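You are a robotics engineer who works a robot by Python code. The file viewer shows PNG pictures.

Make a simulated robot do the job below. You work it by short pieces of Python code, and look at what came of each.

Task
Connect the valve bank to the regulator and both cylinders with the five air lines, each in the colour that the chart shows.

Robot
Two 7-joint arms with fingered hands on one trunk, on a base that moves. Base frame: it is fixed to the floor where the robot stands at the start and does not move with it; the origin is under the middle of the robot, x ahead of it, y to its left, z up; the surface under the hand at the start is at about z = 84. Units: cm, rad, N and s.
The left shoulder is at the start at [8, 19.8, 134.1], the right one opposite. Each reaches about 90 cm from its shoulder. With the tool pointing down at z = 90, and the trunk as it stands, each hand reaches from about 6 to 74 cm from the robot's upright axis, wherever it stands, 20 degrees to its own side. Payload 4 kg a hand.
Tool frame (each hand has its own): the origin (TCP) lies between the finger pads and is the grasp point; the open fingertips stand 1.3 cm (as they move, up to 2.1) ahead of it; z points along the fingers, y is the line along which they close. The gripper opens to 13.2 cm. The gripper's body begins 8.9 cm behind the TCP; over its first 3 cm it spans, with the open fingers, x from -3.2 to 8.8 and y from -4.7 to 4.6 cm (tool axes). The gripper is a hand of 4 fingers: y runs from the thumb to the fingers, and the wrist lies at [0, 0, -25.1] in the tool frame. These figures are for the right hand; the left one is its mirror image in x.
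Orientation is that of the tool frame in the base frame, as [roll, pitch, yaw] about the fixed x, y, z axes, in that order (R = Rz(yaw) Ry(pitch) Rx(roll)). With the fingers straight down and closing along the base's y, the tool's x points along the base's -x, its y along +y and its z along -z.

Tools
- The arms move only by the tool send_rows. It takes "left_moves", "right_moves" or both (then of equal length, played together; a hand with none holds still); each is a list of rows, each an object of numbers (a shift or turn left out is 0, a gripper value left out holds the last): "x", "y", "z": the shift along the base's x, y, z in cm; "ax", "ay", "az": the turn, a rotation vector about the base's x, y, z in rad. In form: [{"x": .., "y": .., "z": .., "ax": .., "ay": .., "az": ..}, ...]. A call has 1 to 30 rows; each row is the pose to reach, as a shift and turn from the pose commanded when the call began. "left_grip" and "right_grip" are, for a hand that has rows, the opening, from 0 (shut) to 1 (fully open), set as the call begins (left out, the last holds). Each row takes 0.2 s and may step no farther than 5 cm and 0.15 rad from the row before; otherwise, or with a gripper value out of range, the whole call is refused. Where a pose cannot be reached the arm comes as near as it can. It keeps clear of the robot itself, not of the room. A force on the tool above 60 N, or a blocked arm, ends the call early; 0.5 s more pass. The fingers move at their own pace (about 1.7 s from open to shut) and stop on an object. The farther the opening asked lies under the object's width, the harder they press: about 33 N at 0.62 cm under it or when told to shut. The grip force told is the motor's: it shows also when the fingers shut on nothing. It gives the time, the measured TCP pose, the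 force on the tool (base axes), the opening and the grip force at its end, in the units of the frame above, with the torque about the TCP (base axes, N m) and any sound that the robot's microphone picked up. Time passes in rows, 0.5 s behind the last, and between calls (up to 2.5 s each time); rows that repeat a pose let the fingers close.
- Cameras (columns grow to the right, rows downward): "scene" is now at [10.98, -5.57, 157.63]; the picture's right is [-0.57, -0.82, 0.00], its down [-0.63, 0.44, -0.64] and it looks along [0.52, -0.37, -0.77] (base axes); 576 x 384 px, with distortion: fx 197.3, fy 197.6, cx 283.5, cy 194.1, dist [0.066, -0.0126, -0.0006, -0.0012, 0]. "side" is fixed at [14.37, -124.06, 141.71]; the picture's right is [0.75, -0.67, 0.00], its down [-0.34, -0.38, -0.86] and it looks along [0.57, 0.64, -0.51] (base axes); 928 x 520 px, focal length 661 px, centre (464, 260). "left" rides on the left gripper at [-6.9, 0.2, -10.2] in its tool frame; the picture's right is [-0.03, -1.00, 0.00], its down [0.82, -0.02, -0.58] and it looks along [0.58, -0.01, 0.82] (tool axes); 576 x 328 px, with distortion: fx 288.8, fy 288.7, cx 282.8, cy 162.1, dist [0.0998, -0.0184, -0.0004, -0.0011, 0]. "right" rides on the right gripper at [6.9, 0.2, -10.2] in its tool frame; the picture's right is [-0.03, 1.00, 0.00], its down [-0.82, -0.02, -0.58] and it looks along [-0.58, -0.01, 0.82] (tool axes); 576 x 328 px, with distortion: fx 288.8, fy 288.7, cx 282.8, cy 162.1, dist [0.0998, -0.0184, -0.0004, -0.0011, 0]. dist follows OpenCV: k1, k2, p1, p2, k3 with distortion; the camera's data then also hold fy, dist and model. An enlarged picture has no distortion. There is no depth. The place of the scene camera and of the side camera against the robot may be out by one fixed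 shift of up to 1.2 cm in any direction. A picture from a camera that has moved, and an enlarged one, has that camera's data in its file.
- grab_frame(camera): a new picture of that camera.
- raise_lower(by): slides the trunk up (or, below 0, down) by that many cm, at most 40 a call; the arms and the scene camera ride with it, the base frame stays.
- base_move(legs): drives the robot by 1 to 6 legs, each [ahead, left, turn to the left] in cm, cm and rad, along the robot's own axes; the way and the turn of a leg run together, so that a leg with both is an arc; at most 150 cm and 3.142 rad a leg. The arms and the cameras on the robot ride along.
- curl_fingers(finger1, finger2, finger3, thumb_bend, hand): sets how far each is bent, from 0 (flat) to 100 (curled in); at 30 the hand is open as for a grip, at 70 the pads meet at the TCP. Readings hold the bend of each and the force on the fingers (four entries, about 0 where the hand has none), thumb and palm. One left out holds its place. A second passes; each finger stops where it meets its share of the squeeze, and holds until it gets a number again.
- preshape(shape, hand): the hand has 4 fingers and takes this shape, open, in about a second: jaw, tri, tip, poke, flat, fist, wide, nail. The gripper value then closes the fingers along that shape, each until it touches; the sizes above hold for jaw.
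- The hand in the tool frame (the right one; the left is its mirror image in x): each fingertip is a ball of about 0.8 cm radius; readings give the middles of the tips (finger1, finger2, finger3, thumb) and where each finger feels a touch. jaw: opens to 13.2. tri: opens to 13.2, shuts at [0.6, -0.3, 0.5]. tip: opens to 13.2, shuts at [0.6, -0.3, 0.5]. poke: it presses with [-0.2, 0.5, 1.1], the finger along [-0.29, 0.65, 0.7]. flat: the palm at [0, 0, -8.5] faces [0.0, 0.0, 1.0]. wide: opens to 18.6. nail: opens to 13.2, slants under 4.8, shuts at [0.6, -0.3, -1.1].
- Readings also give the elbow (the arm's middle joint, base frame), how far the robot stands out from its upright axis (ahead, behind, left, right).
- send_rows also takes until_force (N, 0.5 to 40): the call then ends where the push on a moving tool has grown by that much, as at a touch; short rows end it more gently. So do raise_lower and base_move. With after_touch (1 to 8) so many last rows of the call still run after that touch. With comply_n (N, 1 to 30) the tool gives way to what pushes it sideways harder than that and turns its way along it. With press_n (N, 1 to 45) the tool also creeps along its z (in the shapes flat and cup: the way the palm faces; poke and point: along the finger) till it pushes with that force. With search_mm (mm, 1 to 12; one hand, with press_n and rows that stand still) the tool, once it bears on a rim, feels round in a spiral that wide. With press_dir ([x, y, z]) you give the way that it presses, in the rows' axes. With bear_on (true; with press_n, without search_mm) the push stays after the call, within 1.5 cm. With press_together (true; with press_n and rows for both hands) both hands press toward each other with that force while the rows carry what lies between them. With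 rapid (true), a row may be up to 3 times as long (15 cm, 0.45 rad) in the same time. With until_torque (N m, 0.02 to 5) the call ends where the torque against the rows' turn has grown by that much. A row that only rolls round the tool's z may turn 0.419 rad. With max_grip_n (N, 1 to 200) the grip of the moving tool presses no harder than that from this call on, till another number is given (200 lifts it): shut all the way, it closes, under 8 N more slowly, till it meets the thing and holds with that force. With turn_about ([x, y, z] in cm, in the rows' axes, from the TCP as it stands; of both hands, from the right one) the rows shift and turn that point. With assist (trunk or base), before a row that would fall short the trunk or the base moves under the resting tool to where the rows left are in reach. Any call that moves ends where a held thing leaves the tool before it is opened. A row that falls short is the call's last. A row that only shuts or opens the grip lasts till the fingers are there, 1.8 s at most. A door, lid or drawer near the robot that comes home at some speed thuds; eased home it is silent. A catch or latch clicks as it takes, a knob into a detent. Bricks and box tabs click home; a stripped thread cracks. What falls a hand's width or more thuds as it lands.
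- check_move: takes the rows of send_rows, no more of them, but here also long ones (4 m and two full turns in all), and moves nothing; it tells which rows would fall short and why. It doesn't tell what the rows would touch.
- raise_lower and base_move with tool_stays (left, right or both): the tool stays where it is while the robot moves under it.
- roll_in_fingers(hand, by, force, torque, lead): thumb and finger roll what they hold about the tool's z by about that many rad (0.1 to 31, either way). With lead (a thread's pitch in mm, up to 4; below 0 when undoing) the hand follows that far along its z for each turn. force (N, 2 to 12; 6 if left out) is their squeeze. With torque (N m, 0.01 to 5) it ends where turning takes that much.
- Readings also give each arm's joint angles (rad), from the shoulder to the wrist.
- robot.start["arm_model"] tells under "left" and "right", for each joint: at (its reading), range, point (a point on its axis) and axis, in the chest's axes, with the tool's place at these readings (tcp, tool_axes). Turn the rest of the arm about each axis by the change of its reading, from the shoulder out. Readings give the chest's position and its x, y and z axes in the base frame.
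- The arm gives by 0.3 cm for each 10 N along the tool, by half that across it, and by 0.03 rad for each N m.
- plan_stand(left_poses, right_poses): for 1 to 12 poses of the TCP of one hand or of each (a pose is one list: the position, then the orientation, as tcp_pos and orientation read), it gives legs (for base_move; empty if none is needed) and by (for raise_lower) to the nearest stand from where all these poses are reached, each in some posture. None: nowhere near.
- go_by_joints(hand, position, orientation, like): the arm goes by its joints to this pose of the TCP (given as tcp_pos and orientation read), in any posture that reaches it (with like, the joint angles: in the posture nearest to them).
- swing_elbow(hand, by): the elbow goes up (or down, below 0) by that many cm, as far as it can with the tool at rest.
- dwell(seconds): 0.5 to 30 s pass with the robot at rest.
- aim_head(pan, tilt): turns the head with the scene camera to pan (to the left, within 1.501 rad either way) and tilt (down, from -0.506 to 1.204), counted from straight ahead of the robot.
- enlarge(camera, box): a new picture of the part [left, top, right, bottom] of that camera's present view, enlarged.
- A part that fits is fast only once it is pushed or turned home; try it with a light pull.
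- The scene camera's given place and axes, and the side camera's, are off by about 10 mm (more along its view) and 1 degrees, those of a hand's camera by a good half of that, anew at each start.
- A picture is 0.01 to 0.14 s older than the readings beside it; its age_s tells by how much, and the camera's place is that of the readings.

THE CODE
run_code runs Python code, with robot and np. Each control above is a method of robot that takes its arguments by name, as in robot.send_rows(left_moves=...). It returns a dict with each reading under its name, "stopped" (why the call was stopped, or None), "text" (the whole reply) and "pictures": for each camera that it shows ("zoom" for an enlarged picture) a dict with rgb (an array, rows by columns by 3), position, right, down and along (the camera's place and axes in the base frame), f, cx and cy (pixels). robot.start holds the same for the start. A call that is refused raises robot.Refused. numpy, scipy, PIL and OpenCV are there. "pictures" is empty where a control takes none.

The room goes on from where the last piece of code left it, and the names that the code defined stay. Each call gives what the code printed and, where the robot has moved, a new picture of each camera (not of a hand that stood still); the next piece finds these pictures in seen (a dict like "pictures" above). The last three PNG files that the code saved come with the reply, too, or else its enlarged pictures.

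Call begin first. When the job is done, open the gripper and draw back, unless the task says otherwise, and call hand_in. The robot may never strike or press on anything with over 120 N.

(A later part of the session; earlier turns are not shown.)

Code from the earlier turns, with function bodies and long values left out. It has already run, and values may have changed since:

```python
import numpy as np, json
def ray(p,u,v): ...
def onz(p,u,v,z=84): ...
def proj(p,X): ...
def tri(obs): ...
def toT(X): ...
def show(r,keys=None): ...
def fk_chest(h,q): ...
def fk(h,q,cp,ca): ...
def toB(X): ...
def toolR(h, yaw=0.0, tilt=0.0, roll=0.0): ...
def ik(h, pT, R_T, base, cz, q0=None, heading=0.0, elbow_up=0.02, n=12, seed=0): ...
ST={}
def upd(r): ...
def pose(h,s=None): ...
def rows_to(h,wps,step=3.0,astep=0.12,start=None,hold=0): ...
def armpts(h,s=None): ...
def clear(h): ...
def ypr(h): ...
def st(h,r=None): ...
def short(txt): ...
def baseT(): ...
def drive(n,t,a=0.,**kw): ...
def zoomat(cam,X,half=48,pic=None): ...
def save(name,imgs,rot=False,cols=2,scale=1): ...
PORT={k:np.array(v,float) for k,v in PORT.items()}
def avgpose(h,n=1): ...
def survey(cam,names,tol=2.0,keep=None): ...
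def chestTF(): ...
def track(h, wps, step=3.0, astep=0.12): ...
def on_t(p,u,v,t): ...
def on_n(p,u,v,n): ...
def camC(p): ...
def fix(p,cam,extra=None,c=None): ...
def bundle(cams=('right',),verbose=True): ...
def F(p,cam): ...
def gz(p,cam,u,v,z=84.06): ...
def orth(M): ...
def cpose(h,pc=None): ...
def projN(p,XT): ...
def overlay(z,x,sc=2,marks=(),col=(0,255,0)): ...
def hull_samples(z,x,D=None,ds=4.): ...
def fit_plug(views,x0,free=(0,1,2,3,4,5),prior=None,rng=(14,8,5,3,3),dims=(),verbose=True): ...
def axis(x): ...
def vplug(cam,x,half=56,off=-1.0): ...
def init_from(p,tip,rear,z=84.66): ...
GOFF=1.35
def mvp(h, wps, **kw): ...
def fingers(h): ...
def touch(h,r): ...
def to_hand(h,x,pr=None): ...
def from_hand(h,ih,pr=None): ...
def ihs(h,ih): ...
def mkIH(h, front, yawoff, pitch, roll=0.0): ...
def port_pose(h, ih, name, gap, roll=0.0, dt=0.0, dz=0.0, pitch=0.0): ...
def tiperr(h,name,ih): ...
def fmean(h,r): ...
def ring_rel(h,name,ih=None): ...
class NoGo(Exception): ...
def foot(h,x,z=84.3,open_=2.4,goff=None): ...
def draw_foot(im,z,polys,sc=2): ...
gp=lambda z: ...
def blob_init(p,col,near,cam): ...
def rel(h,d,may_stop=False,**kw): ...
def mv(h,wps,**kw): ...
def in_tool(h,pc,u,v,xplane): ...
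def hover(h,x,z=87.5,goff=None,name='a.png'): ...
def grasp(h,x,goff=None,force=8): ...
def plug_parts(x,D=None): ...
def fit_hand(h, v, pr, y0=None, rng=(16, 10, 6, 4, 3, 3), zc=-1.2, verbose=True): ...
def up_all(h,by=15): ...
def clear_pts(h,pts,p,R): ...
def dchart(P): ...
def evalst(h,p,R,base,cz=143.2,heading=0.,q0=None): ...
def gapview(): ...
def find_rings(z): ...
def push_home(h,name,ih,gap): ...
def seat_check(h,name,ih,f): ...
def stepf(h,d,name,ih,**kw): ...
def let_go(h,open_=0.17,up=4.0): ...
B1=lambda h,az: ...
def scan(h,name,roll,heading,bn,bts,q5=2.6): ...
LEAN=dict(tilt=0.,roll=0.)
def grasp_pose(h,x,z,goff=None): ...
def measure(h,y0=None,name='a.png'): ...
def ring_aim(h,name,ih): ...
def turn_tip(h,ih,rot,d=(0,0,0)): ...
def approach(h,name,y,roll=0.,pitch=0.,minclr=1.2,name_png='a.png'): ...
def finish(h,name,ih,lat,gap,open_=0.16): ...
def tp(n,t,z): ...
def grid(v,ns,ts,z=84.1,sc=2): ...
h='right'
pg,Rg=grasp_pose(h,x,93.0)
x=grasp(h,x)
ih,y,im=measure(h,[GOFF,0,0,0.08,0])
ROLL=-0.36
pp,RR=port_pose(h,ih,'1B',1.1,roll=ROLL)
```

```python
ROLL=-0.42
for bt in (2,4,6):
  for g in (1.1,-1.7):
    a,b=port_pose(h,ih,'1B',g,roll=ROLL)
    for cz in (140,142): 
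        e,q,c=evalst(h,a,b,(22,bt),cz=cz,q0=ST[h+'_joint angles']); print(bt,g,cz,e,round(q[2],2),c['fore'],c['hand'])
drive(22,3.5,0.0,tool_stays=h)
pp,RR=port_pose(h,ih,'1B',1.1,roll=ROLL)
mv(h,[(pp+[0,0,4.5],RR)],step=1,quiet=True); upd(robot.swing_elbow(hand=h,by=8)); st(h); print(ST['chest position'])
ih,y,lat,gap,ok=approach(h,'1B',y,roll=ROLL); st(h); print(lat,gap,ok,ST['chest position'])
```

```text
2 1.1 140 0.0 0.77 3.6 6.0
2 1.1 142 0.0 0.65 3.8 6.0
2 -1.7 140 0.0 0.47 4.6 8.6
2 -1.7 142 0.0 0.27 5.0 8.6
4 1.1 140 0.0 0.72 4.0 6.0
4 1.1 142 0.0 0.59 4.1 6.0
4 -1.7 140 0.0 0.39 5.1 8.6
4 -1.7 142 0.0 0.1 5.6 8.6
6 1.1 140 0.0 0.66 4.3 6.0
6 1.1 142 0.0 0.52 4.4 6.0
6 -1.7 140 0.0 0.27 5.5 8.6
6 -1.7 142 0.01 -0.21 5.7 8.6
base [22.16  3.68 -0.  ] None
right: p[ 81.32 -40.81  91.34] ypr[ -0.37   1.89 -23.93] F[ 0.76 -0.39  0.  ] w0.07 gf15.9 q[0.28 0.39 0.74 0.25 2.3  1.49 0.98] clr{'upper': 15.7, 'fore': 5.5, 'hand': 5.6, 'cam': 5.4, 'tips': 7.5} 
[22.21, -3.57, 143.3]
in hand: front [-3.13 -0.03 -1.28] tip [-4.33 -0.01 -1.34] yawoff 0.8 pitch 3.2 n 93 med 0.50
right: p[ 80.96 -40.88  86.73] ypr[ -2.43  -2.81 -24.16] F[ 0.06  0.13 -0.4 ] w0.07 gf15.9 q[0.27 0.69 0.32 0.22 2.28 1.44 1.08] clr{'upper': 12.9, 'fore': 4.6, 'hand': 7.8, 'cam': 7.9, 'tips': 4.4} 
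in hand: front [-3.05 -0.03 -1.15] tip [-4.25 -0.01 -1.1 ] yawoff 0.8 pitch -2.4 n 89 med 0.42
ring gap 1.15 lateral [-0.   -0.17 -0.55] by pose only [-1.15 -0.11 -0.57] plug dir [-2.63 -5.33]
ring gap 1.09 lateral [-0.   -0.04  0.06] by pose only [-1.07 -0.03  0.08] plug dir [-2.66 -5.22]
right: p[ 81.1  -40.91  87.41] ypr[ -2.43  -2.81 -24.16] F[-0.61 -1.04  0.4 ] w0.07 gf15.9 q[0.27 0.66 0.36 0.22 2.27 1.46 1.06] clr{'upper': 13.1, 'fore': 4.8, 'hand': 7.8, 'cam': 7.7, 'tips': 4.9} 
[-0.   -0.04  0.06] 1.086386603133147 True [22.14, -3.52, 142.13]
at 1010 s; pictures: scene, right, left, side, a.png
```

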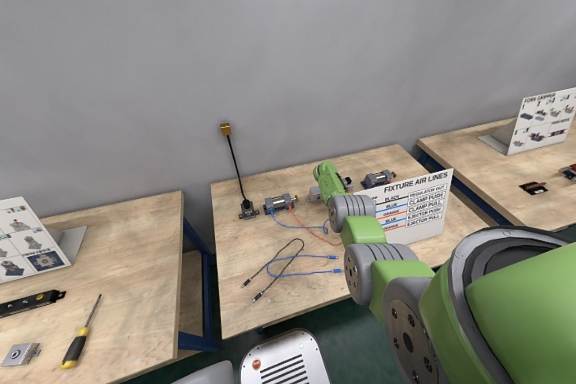

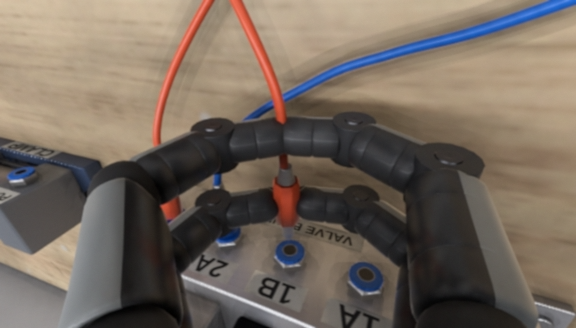

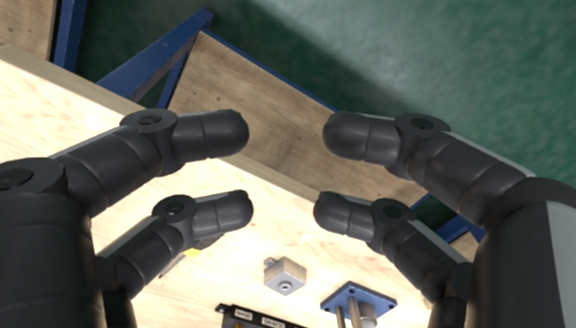

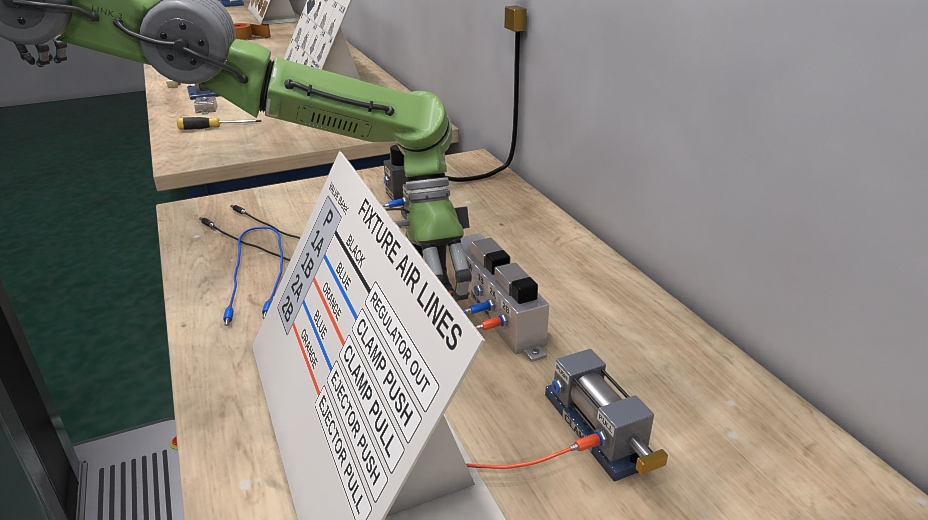

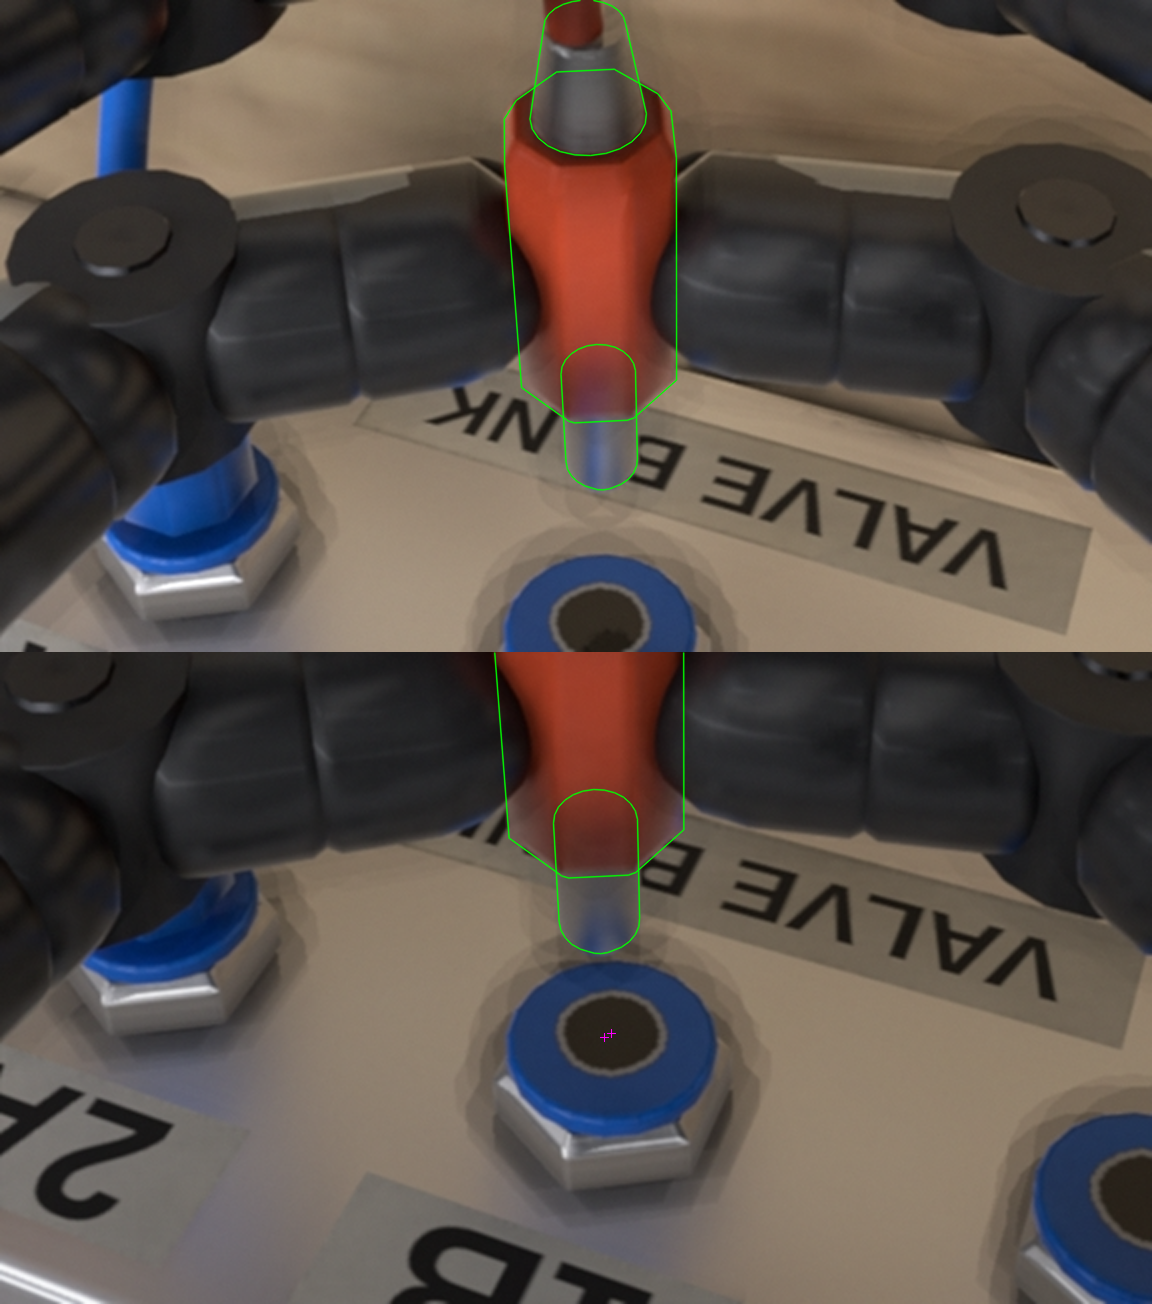

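```python
ys=[]
for p0 in (-0.08,0,0.08):
    ih_,y_,im=measure(h,[1.27,0,0,p0,0],None); ys.append(y_)
y=np.mean(ys,0); ih,y,im=measure(h,y,None)
pp,RR=port_pose(h,ih,'1B',1.1,roll=ROLL)
mvp(h,[(pp,RR)],step=0.5,astep=0.03,until_force=3,hold=2)
lat,gap,im2,ok=ring_aim(h,'1B',ih)
if ok and np.linalg.norm(lat)>0.1:
    rel(h,-lat,hold=2,quiet=True); lat,gap,im2,ok=ring_aim(h,'1B',ih)
save('a.png',[im,im2],cols=1); st(h)
```

```text
in hand: front [-3.07 -0.03 -1.18] tip [-4.27 -0.01 -1.16] yawoff 0.8 pitch -0.9 n 95 med 0.54
in hand: front [-3.07 -0.03 -1.18] tip [-4.27 -0.02 -1.16] yawoff 0.7 pitch -0.9 n 97 med 0.54
in hand: front [-3.09 -0.02 -1.18] tip [-4.29  0.   -1.16] yawoff 1.0 pitch -0.9 n 95 med 0.59
in hand: front [-3.07 -0.03 -1.18] tip [-4.27 -0.02 -1.15] yawoff 0.6 pitch -1.1 n 96 med 0.53
right: p[ 81.12 -40.97  86.86] ypr[ -0.25   1.6  -23.98] F[-0.73 -0.66  0.2 ] w0.07 gf15.7 q[0.28 0.49 0.52 0.3  2.31 1.41 1.03] clr{'upper': 14.2, 'fore': 3.8, 'hand': 6.0, 'cam': 7.4, 'tips': 4.5} 
ring gap 1.04 lateral [-0.   -0.04  0.04] by pose only [-1.03  0.01  0.03] plug dir [-0.11  0.26]
right: p[ 81.12 -40.96  86.87] ypr[ -0.25   1.6  -23.98] F[-0.19 -0.38  0.4 ] w0.07 gf15.4 q[0.28 0.48 0.52 0.3  2.31 1.41 1.03] clr{'upper': 14.2, 'fore': 3.8, 'hand': 5.9, 'cam': 7.4, 'tips': 4.5}
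at 1012 s; pictures: scene, right, side, a.png
```

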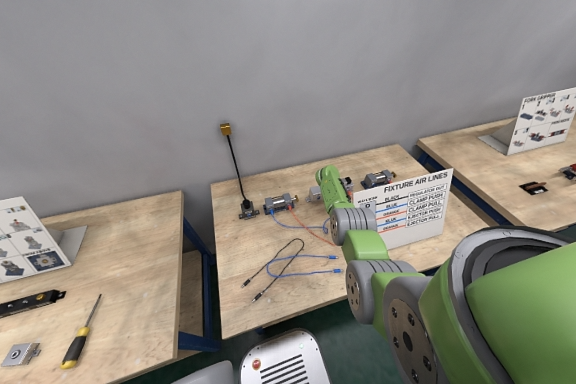

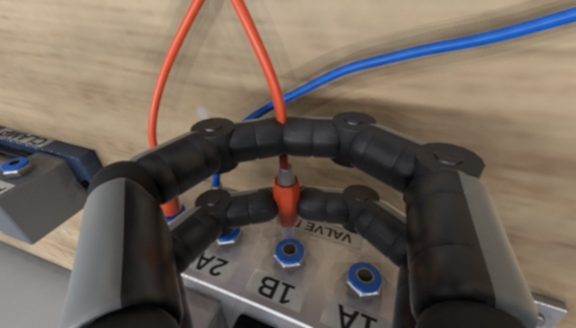

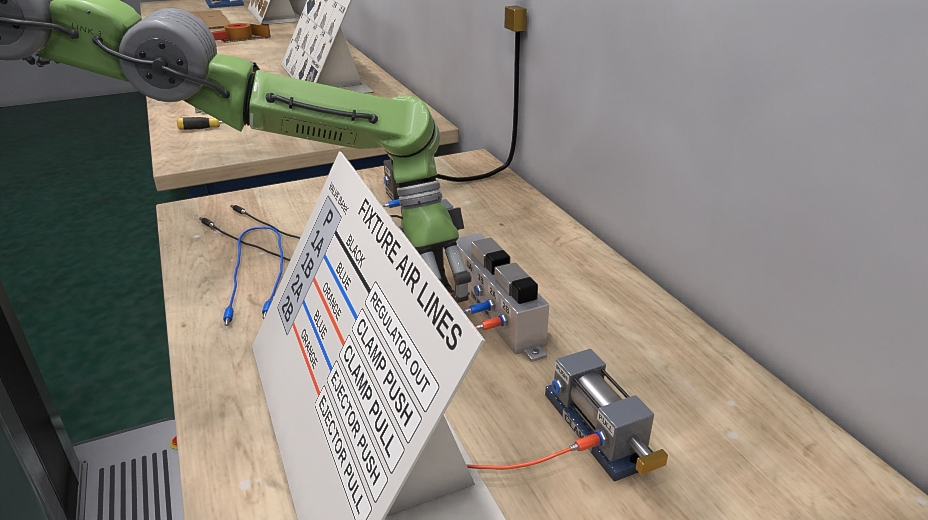

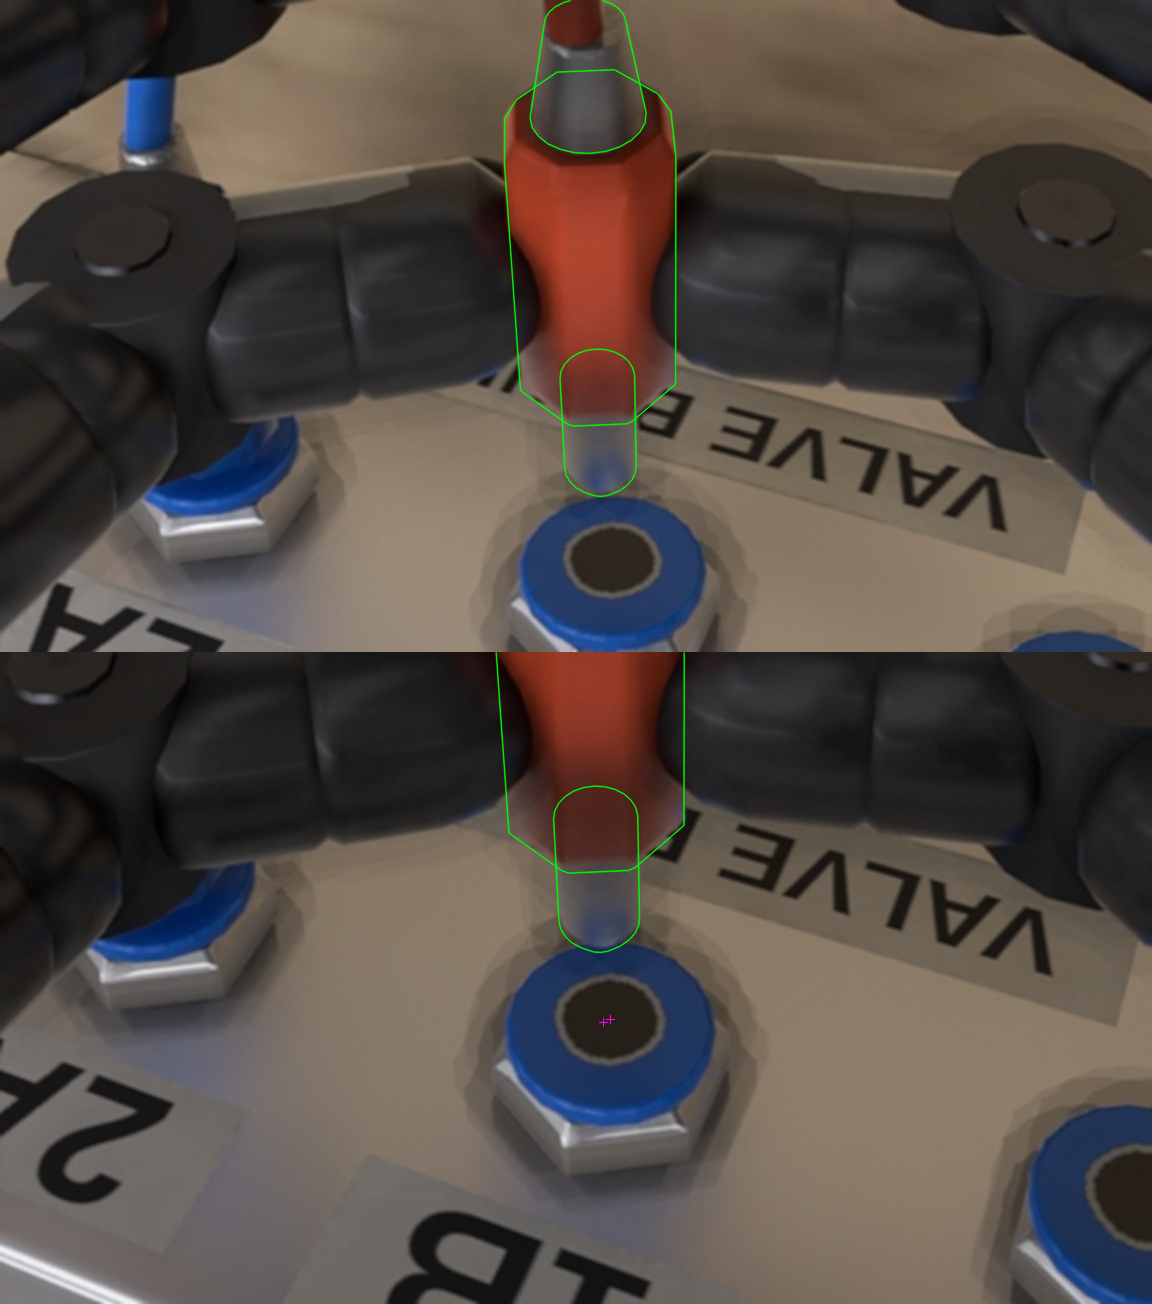

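```python
lat=lat-np.array([0,0,0.04])
finish(h,'1B',ih,lat,gap); st(h)
```

```text
right: p[ 82.59 -40.96  86.96] ypr[ -0.2    1.49 -23.98] F[-1.71 -0.24  0.1 ] w0.0 gf24.5 q[0.28 0.62 0.38 0.27 2.32 1.37 1.07] clr{'upper': 13.3, 'fore': 4.3, 'hand': 7.3, 'cam': 8.6, 'tips': 5.9} STOP stopped in row 17 (right hand): the force on the tool changed by as much as was asked; the commanded pose now lies on the row's line, as far along as the tool got
[0 0 0] -> [ 0.39 -0.06  0.12] F [-1.54 -0.5   0.73] clr 4.3
[ 0.15 -0.01  0.02] -> [ 0.45 -0.07  0.12] F [-4.91  0.03  0.54] clr 4.3
[0.15 0.   0.02] -> [ 0.61 -0.05 -0.02] F [-3.57  0.35  0.73] clr 4.4
[0.15 0.01 0.02] -> [ 0.62 -0.07  0.02] F [-5.68  0.4   0.67] clr 4.5
[0.15 0.01 0.02] -> [ 0.6  -0.09 -0.07] F [-6.61 -0.53  1.11] clr 4.7
[ 0.15 -0.01  0.03] -> [0.78 0.06 0.04] F [-9.25  0.28  1.1 ] clr 4.6
[0.15 0.01 0.03] -> [0.83 0.05 0.  ] F [-10.78   0.08   1.72] clr 4.6
[0.15 0.   0.05] -> [0.93 0.01 0.04] F [-13.18   0.29   1.31] clr 4.6
  SOUND ['heard: snap']
[0.15 0.01 0.04] -> [ 1.17  0.01 -0.01] F [-9.82  0.24  0.48] clr 4.8
SNAP True
[ 0.1 -0.   0. ] -> [ 1.31  0.11 -0.02] F [-10.73   0.5    0.25] clr 4.7
[-0.2   0.01  0.01] -> [ 1.29  0.12 -0.  ] F [-6.11 -0.55 -0.84] clr 4.8
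[-0.2  -0.01 -0.03] -> [1.27 0.12 0.02] F [-3.05 -0.73 -1.89] clr 4.8
[-0.1  -0.02 -0.06] -> [ 1.38 -0.06  0.05] F [-0.31  1.22 -2.65] clr 4.7
[-0.1   0.03 -0.08] -> [ 1.36 -0.06  0.03] F [ 1.74 -0.2  -1.37] clr 4.7
[-0.1  -0.   -0.04] -> [ 1.34 -0.06  0.04] F [ 4.16  0.56 -1.74] clr 4.7
[ 0.17 -0.    0.  ] -> [ 1.35 -0.06  0.01] F [ 2.71 -0.34 -0.16] clr 4.7
HELD True
  tips [[1.78, 1.92, -1.05], [-1.8, 1.95, -1.11], [-1.75, -1.88, -1.07], [1.75, -1.91, -1.13]] ff [0.1, 0.0, 0.0, 0.0, 0.0, 0.0] bend [69.0, 69.0, 69.0, 54.0]
right: p[ 82.97 -39.39  90.62] ypr[ -0.08   1.49 -24.04] F[ 0.12 -0.7  -0.4 ] w2.23 gf0.0 q[0.24 0.49 0.59 0.31 2.28 1.53 0.98] clr{'upper': 14.6, 'fore': 6.6, 'hand': 7.9, 'cam': 7.2, 'tips': 8.2} 
right: p[ 82.97 -39.39  90.62] ypr[ -0.08   1.49 -24.04] F[ 0.12 -0.7  -0.4 ] w2.23 gf0.0 q[0.24 0.49 0.59 0.31 2.28 1.53 0.98] clr{'upper': 14.6, 'fore': 6.6, 'hand': 7.9, 'cam': 7.2, 'tips': 8.2}
at 1035 s; pictures: scene, right, side, a.png
```

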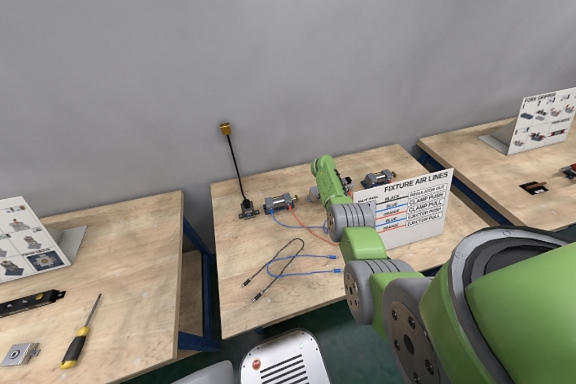

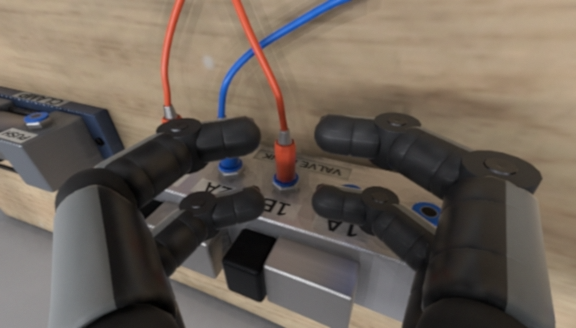

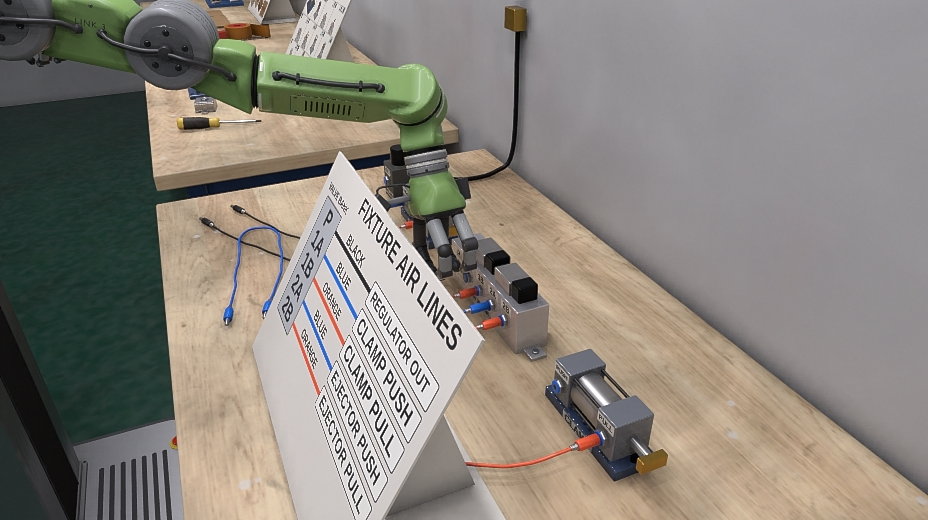

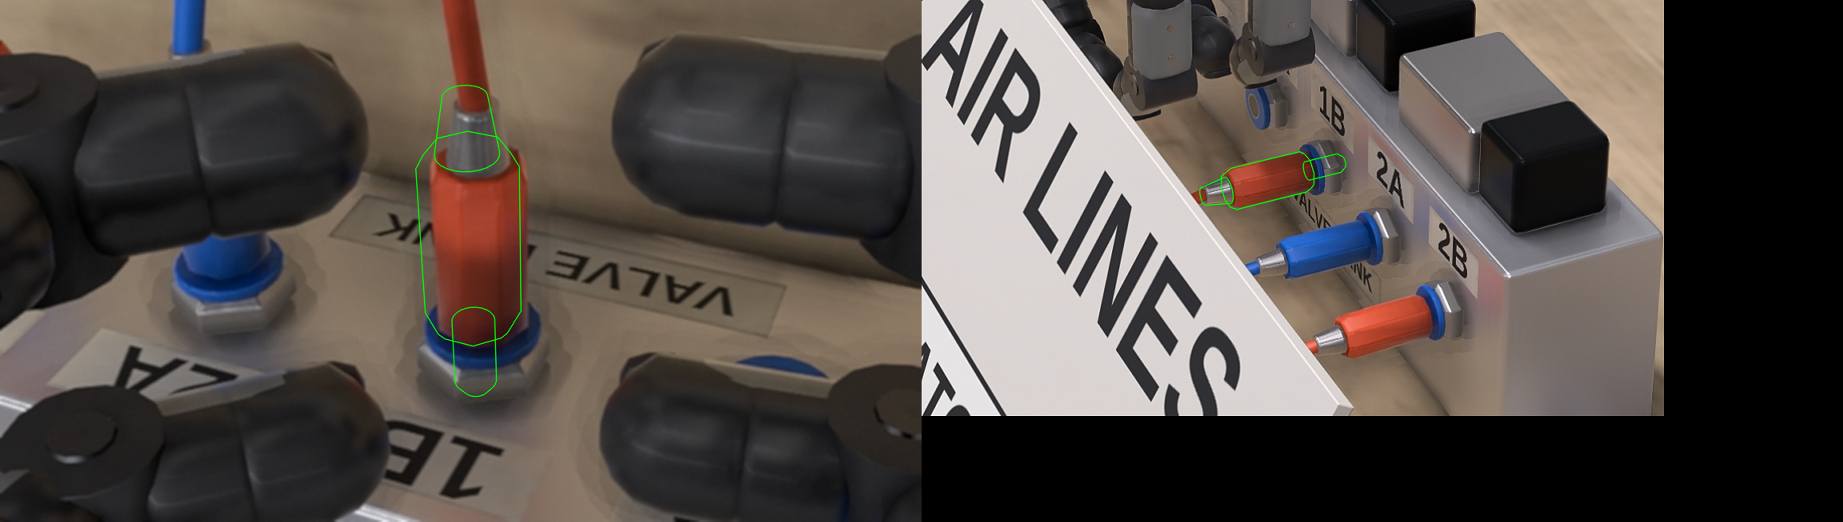

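```python
mv(h,[([82,-33,95],None),([80,-20,99],toolR(h,0))],step=2)
drive(12,8,0.0)
mv(h,[([57,-16,100],toolR(h,np.radians(-90)))],grip=0.8)
pr_=robot.grab_frame(camera=h)['pictures'][h]; v=F(pr_,h)
save('a.png',[grid(v,range(45,85,5),range(-45,5,5))])
for roll in (0,-0.15):
  for tl in (0,-0.1):
    R_=toolR(h,0,tl,roll); best=[]
    for bt in (-16,-20,-24,-28,-32,-43):
        o_=[]
        for gap in (1.1,-1.7):
            p_=PORT['CPUSH']-[gap+2.4,0,0]-R_@np.array([-1.8,0,-1.2])
            e,q,c=evalst(h,p_,R_,(22,bt),cz=142.5,q0=[0.3,0.4,0.7,0.1,2.6,1.5,1.0]); o_+= [float(e),c['fore'],round(float(q[2]),2)]
        print(roll,tl,bt,o_)
```

```text
right: p[ 80.01 -19.9   98.99] ypr[-0.14 -0.17  0.02] F[ 0.04  0.54 -0.1 ] w2.2 gf0.1 q[0.08 0.14 1.12 0.46 2.42 2.12 0.77] clr{'upper': 20.5, 'fore': 16.5, 'hand': 13.0, 'cam': 13.2, 'tips': 15.2} 
base [11.83  7.77  0.  ] None
right: p[ 57.24 -16.04  99.75] ypr[-90.15  -0.11  -0.03] F[-0.19  0.25  0.1 ] w10.46 gf0.0 q[ 0.12 -0.45  1.27  1.07  2.21  2.44  2.09] clr{'upper': 36.8, 'fore': 23.4, 'hand': 16.2, 'cam': 26.4, 'tips': 16.7} 
0 0 -16 [0.83, 2.0, -0.21, 2.61, 2.8, -0.21]
0 0 -20 [0.0, 2.7, 0.1, 1.39, 2.9, -0.21]
0 0 -24 [0.0, 1.8, 0.45, 0.34, 3.0, -0.21]
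0 0 -28 [0.0, 1.4, 0.62, 0.0, 3.6, 0.16]
0 0 -32 [0.0, 1.2, 0.72, 0.0, 2.9, 0.39]
0 0 -43 [0.0, 1.0, 0.83, 0.0, 2.3, 0.56]
0 -0.1 -16 [2.3, 2.8, -0.21, 4.08, 3.6, -0.21]
0 -0.1 -20 [1.09, 2.9, -0.21, 2.91, 3.6, -0.21]
0 -0.1 -24 [0.05, 3.0, -0.21, 1.9, 3.6, -0.21]
0 -0.1 -28 [0.0, 3.1, 0.28, 1.07, 3.7, -0.21]
0 -0.1 -32 [0.0, 2.6, 0.45, 0.42, 3.7, -0.21]
0 -0.1 -43 [0.0, 2.1, 0.61, 0.01, 4.8, 0.06]
-0.15 0 -16 [0.01, 2.8, -0.21, 1.63, 2.6, -0.21]
-0.15 0 -20 [0.0, 1.7, 0.41, 0.55, 2.7, -0.21]
-0.15 0 -24 [0.0, 1.3, 0.58, 0.0, 4.3, -0.21]
-0.15 0 -28 [0.0, 1.0, 0.7, 0.0, 2.8, 0.34]
-0.15 0 -32 [0.0, 0.9, 0.77, 0.0, 2.4, 0.46]
-0.15 0 -43 [0.0, 0.8, 0.81, 0.0, 2.2, 0.53]
-0.15 -0.1 -16 [1.32, 2.6, -0.21, 3.15, 3.3, -0.21]
-0.15 -0.1 -20 [0.25, 2.7, -0.21, 2.11, 3.4, -0.21]
-0.15 -0.1 -24 [0.0, 3.1, 0.21, 1.25, 3.5, -0.21]
-0.15 -0.1 -28 [0.0, 2.5, 0.42, 0.58, 3.5, -0.21]
-0.15 -0.1 -32 [0.0, 2.2, 0.52, 0.1, 3.6, -0.21]
-0.15 -0.1 -43 [0.0, 2.0, 0.58, 0.01, 4.9, -0.21]
at 1042 s; pictures: scene, right, left, side, a.png
```

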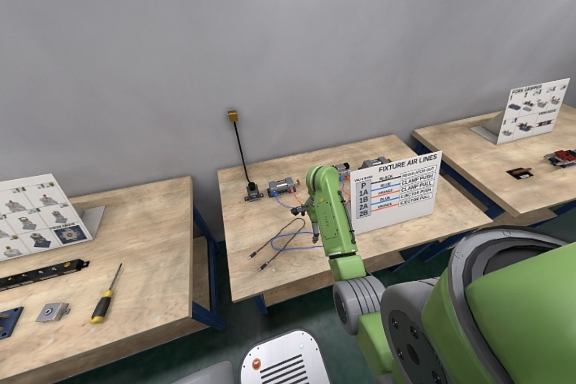

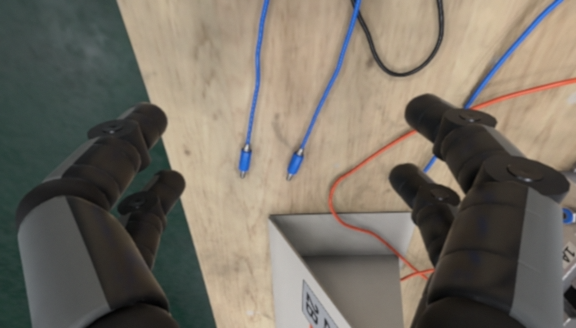

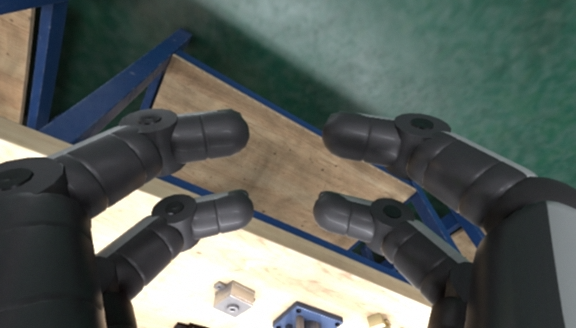

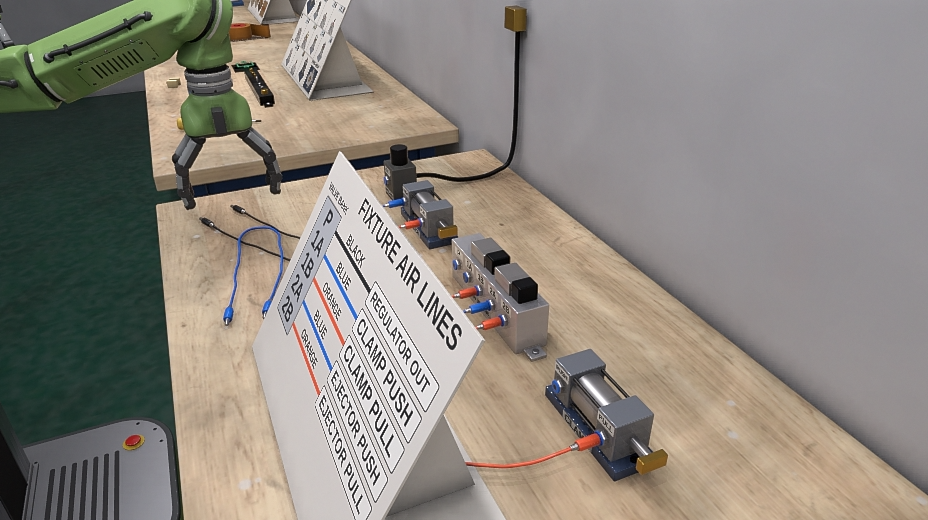

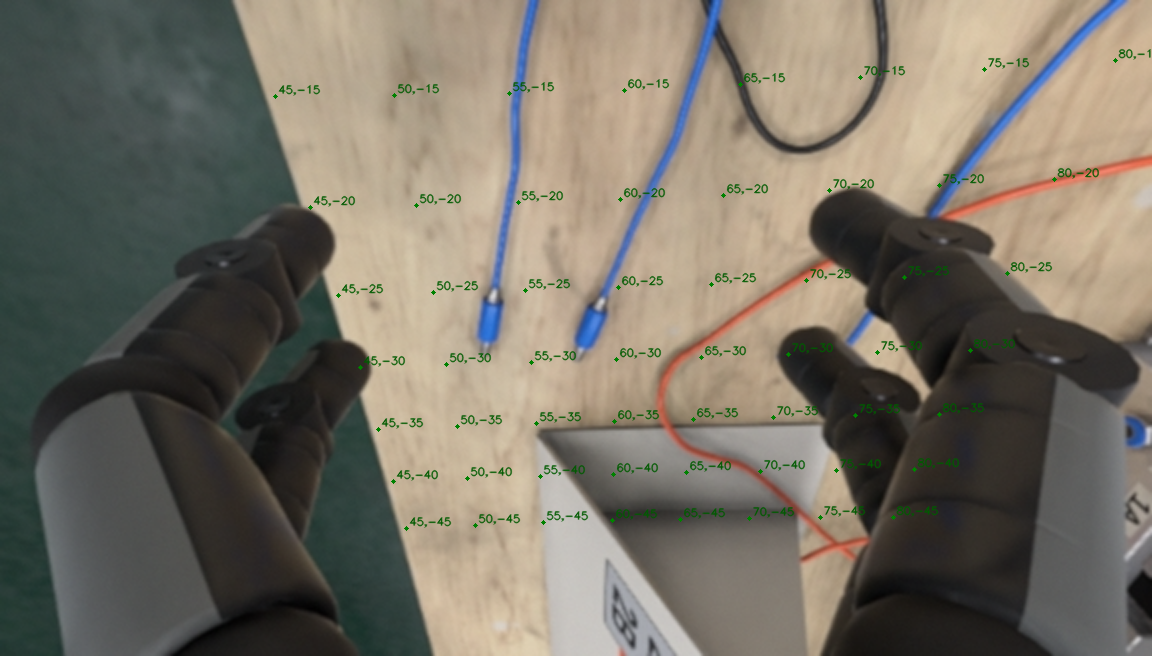

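```python
xb=init_from(v,(485/2,352/2),(495/2,291/2)); xb2=init_from(v,(578/2,359/2),(603/2,298/2)); print(xb,xb2)
b=baseT()
mv(h,[([b[0]+48,b[1]-8,101],toolR(h,0))],grip=0.19)
drive(2,8,0.0)
b=baseT(); drive(b[0],b[1],-np.pi/2)
upd(robot.aim_head(pan=1.2,tilt=0.7))
st('left'); st('right'); print(ST['chest position'])
```

```text
len 4.17
len 4.36
[ 52.72 -27.83  84.66  -1.8    0.     0.  ] [ 58.14 -28.48  84.66  -1.9    0.     0.  ]
right: p[ 60.02  -0.29 101.05] ypr[0.09 0.06 0.15] F[-0.4   0.92 -0.1 ] w2.43 gf0.0 q[-0.28 -0.32  1.38  0.78  2.29  2.32  0.99] clr{'upper': 39.0, 'fore': 35.7, 'hand': 30.5, 'cam': 35.9, 'tips': 31.8} 
base [ 1.61  7.69 -0.  ] None
base [ 1.82  8.21 -1.58] None
left: p[ 56.22   1.52 104.17] ypr[-60.38  -0.    -0.03] F[ 0.   0.  -0.7] w2.39 gf0.1 q[ 1.63 -0.67  1.57  1.04  2.15  2.51 -0.53] clr{'upper': 46.7, 'fore': 39.8, 'hand': 33.6, 'cam': 44.2, 'tips': 34.5} 
right: p[ -6.59 -39.89 101.04] ypr[-90.38  -0.     0.15] F[-0.44 -0.25 -0.1 ] w2.43 gf0.0 q[-0.28 -0.32  1.38  0.78  2.29  2.32  0.99] clr{'upper': 74.2, 'fore': 70.6, 'hand': 61.4, 'cam': 65.2, 'tips': 60.7} 
[4.34, 6.8, 142.65]
at 1054 s; pictures: scene, right, left, side
```

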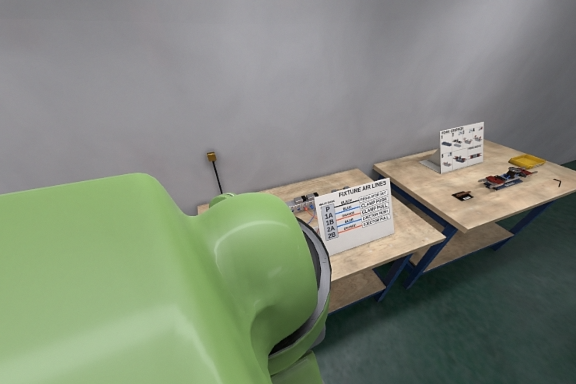

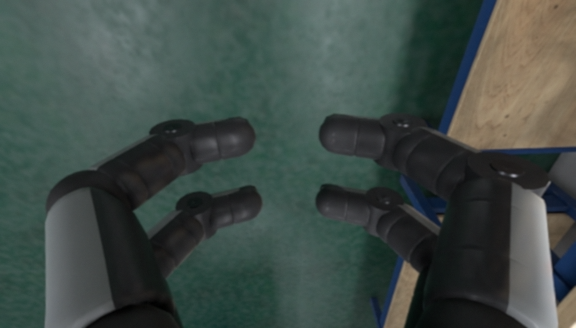

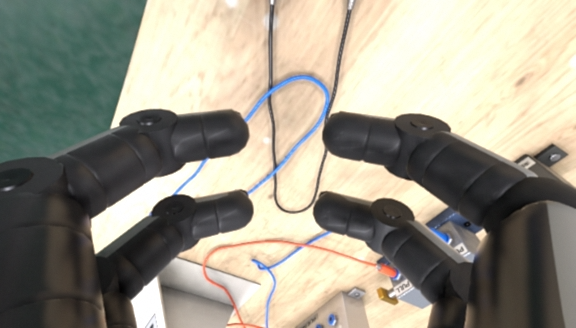

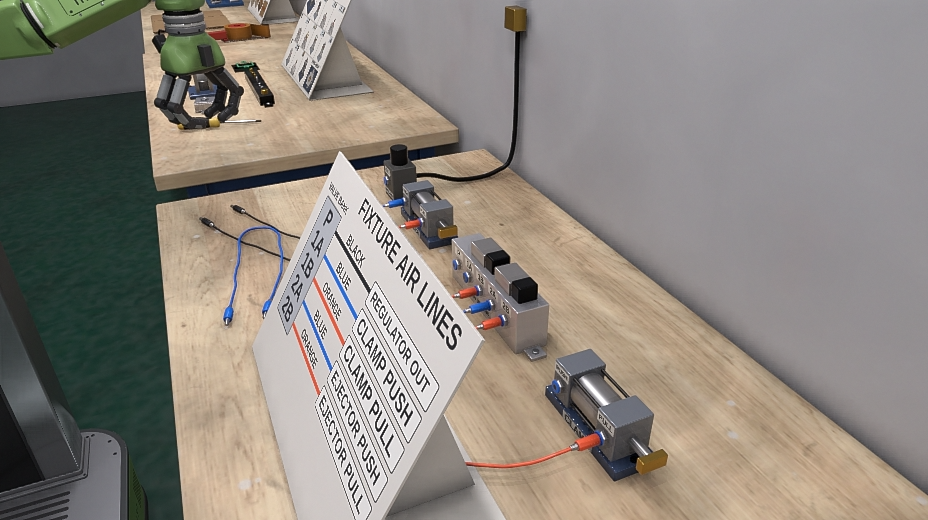

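```python
h='left'; x=xb.copy(); LEAN.update(tilt=-0.055,roll=0.0)
drive(-2,-5,-np.pi/2)
pg,Rg=grasp_pose(h,x,94.0)
mv(h,[(pg,Rg)],step=2.5)
x=hover(h,x); st(h)
```

```text
base [-1.85 -5.33 -1.57] None
left: p[ 53.5  -24.47  94.02] ypr[-103.24   -3.32   -0.09] F[-1.39  0.07  0.3 ] w2.39 gf0.0 q[ 1.23 -0.47  1.24  0.97  2.33  2.17 -0.66] clr{'upper': 36.9, 'fore': 17.1, 'hand': 9.3, 'cam': 17.8, 'tips': 9.2} 
fit [ 52.71 -28.03  84.66] [-103.32    0.      0.  ] n 115 med 0.26 {}
left: p[ 53.51 -24.56  87.71] ypr[-103.47   -2.75   -0.09] F[0.38 0.44 0.1 ] w2.39 gf0.1 q[ 1.24 -0.39  1.04  0.95  2.45  1.97 -0.55] clr{'upper': 36.1, 'fore': 14.6, 'hand': 7.3, 'cam': 16.4, 'tips': 7.8}
at 1060 s; pictures: scene, right, left, side, a.png
```

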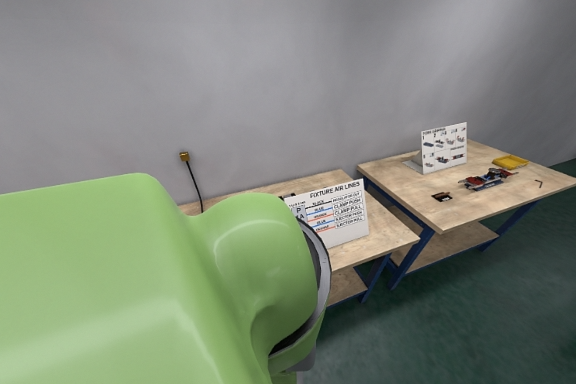

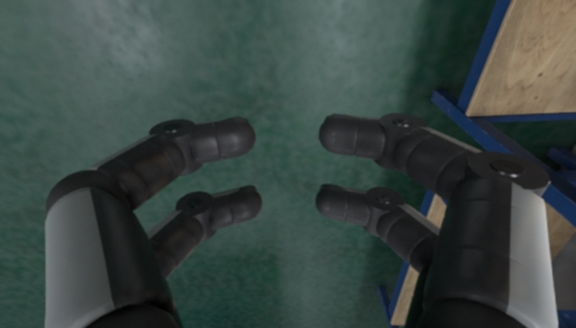

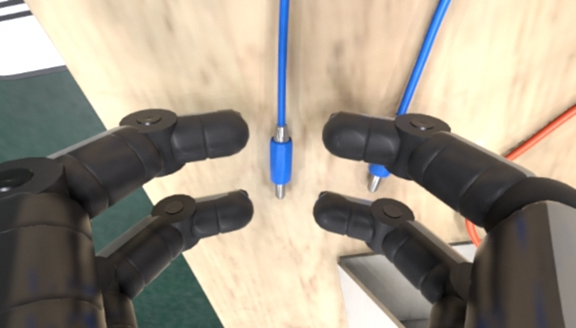

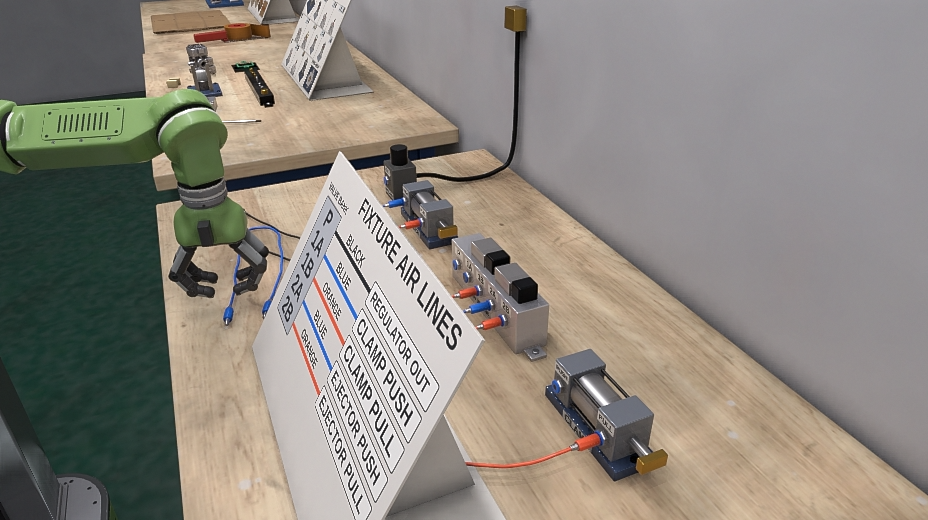

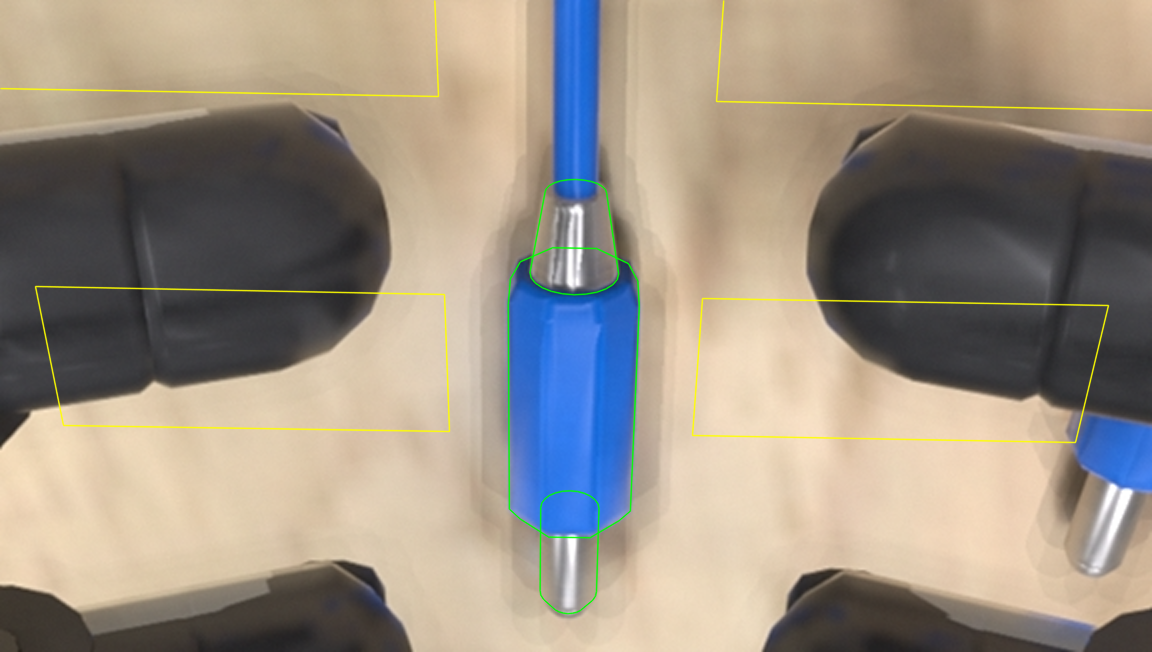

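```python
x=grasp(h,x); st(h)
ih,y,im=measure(h,[GOFF,0,0,0.08,0])
```

```text
fit [ 52.64 -27.99  84.66] [-103.42    0.      0.  ] n 124 med 0.33 {}
last correction [-0.01 -0.01 -0.45]
left: p[ 53.48 -25.02  83.91] ypr[-103.18   -3.32   -0.15] F[-0.32 -0.31  0.2 ] w2.47 gf0.1 q[ 1.22 -0.32  0.92  0.91  2.5   1.84 -0.45] clr{'upper': 35.4, 'fore': 12.7, 'hand': 5.8, 'cam': 15.3, 'tips': 6.9} STOP stopped in row 8 (left hand): the force on the tool changed by as much as was asked; the commanded pose now lies on the row's line, as far along as the tool got
touch z 83.91
  tips [[-1.75, 2.04, -1.08], [1.8, 2.08, -1.08], [1.77, -2.13, -1.11], [-1.79, -2.12, -1.0]] ff [0.0, 0.0, 0.4, 0.1, 0.0, 0.0] bend [68.0, 68.0, 68.0, 52.0]
left: p[ 53.47 -24.95  83.69] ypr[-103.07   -3.32   -0.15] F[-0.54 -0.91  2.3 ] w0.0 gf7.7 q[ 1.22 -0.31  0.92  0.91  2.51  1.84 -0.45] clr{'upper': 35.4, 'fore': 12.7, 'hand': 5.8, 'cam': 15.3, 'tips': 6.9} 
  tips [[-1.76, 0.47, -1.04], [1.8, 1.24, -1.1], [1.86, -1.14, -1.09], [-1.81, -0.82, -0.89]] ff [0.0, 8.0, 7.9, 0.0, 1.3, 0.0] bend [75.0, 73.0, 73.0, 61.0]
   ['left_touch: [-, [1.86, 0.7, -1.11], [1.78, -0.59, -1.05], [-1.4, -0.29, -0.22]]']
left: p[ 53.55 -25.02  86.08] ypr[-103.07   -3.32   -0.15] F[-0.57  0.45  0.  ] w0.0 gf16.4 q[ 1.22 -0.35  0.98  0.94  2.47  1.92 -0.49] clr{'upper': 35.8, 'fore': 13.7, 'hand': 6.4, 'cam': 15.6, 'tips': 7.1} 
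  tips [[-1.76, 0.47, -1.04], [1.74, 1.1, -1.18], [1.75, -1.12, -1.22], [-1.81, -0.82, -0.89]] ff [0.0, 13.8, 13.8, 0.1, 0.0, 0.1] bend [76.0, 73.0, 74.0, 62.0]
   ['left_touch: [-, [1.94, 0.57, -1.2], [1.76, -0.51, -1.25], -]']
left: p[ 53.55 -25.02  86.08] ypr[-103.07   -3.32   -0.15] F[-0.57  0.45  0.  ] w0.0 gf16.4 q[ 1.22 -0.35  0.98  0.94  2.47  1.92 -0.49] clr{'upper': 35.8, 'fore': 13.7, 'hand': 6.4, 'cam': 15.6, 'tips': 7.1} 
in hand: front [ 2.88 -0.04 -1.36] tip [ 4.06 -0.01 -1.53] yawoff -1.6 pitch 8.4 n 116 med 0.33
at 1070 s; pictures: scene, left, side, a.png
```

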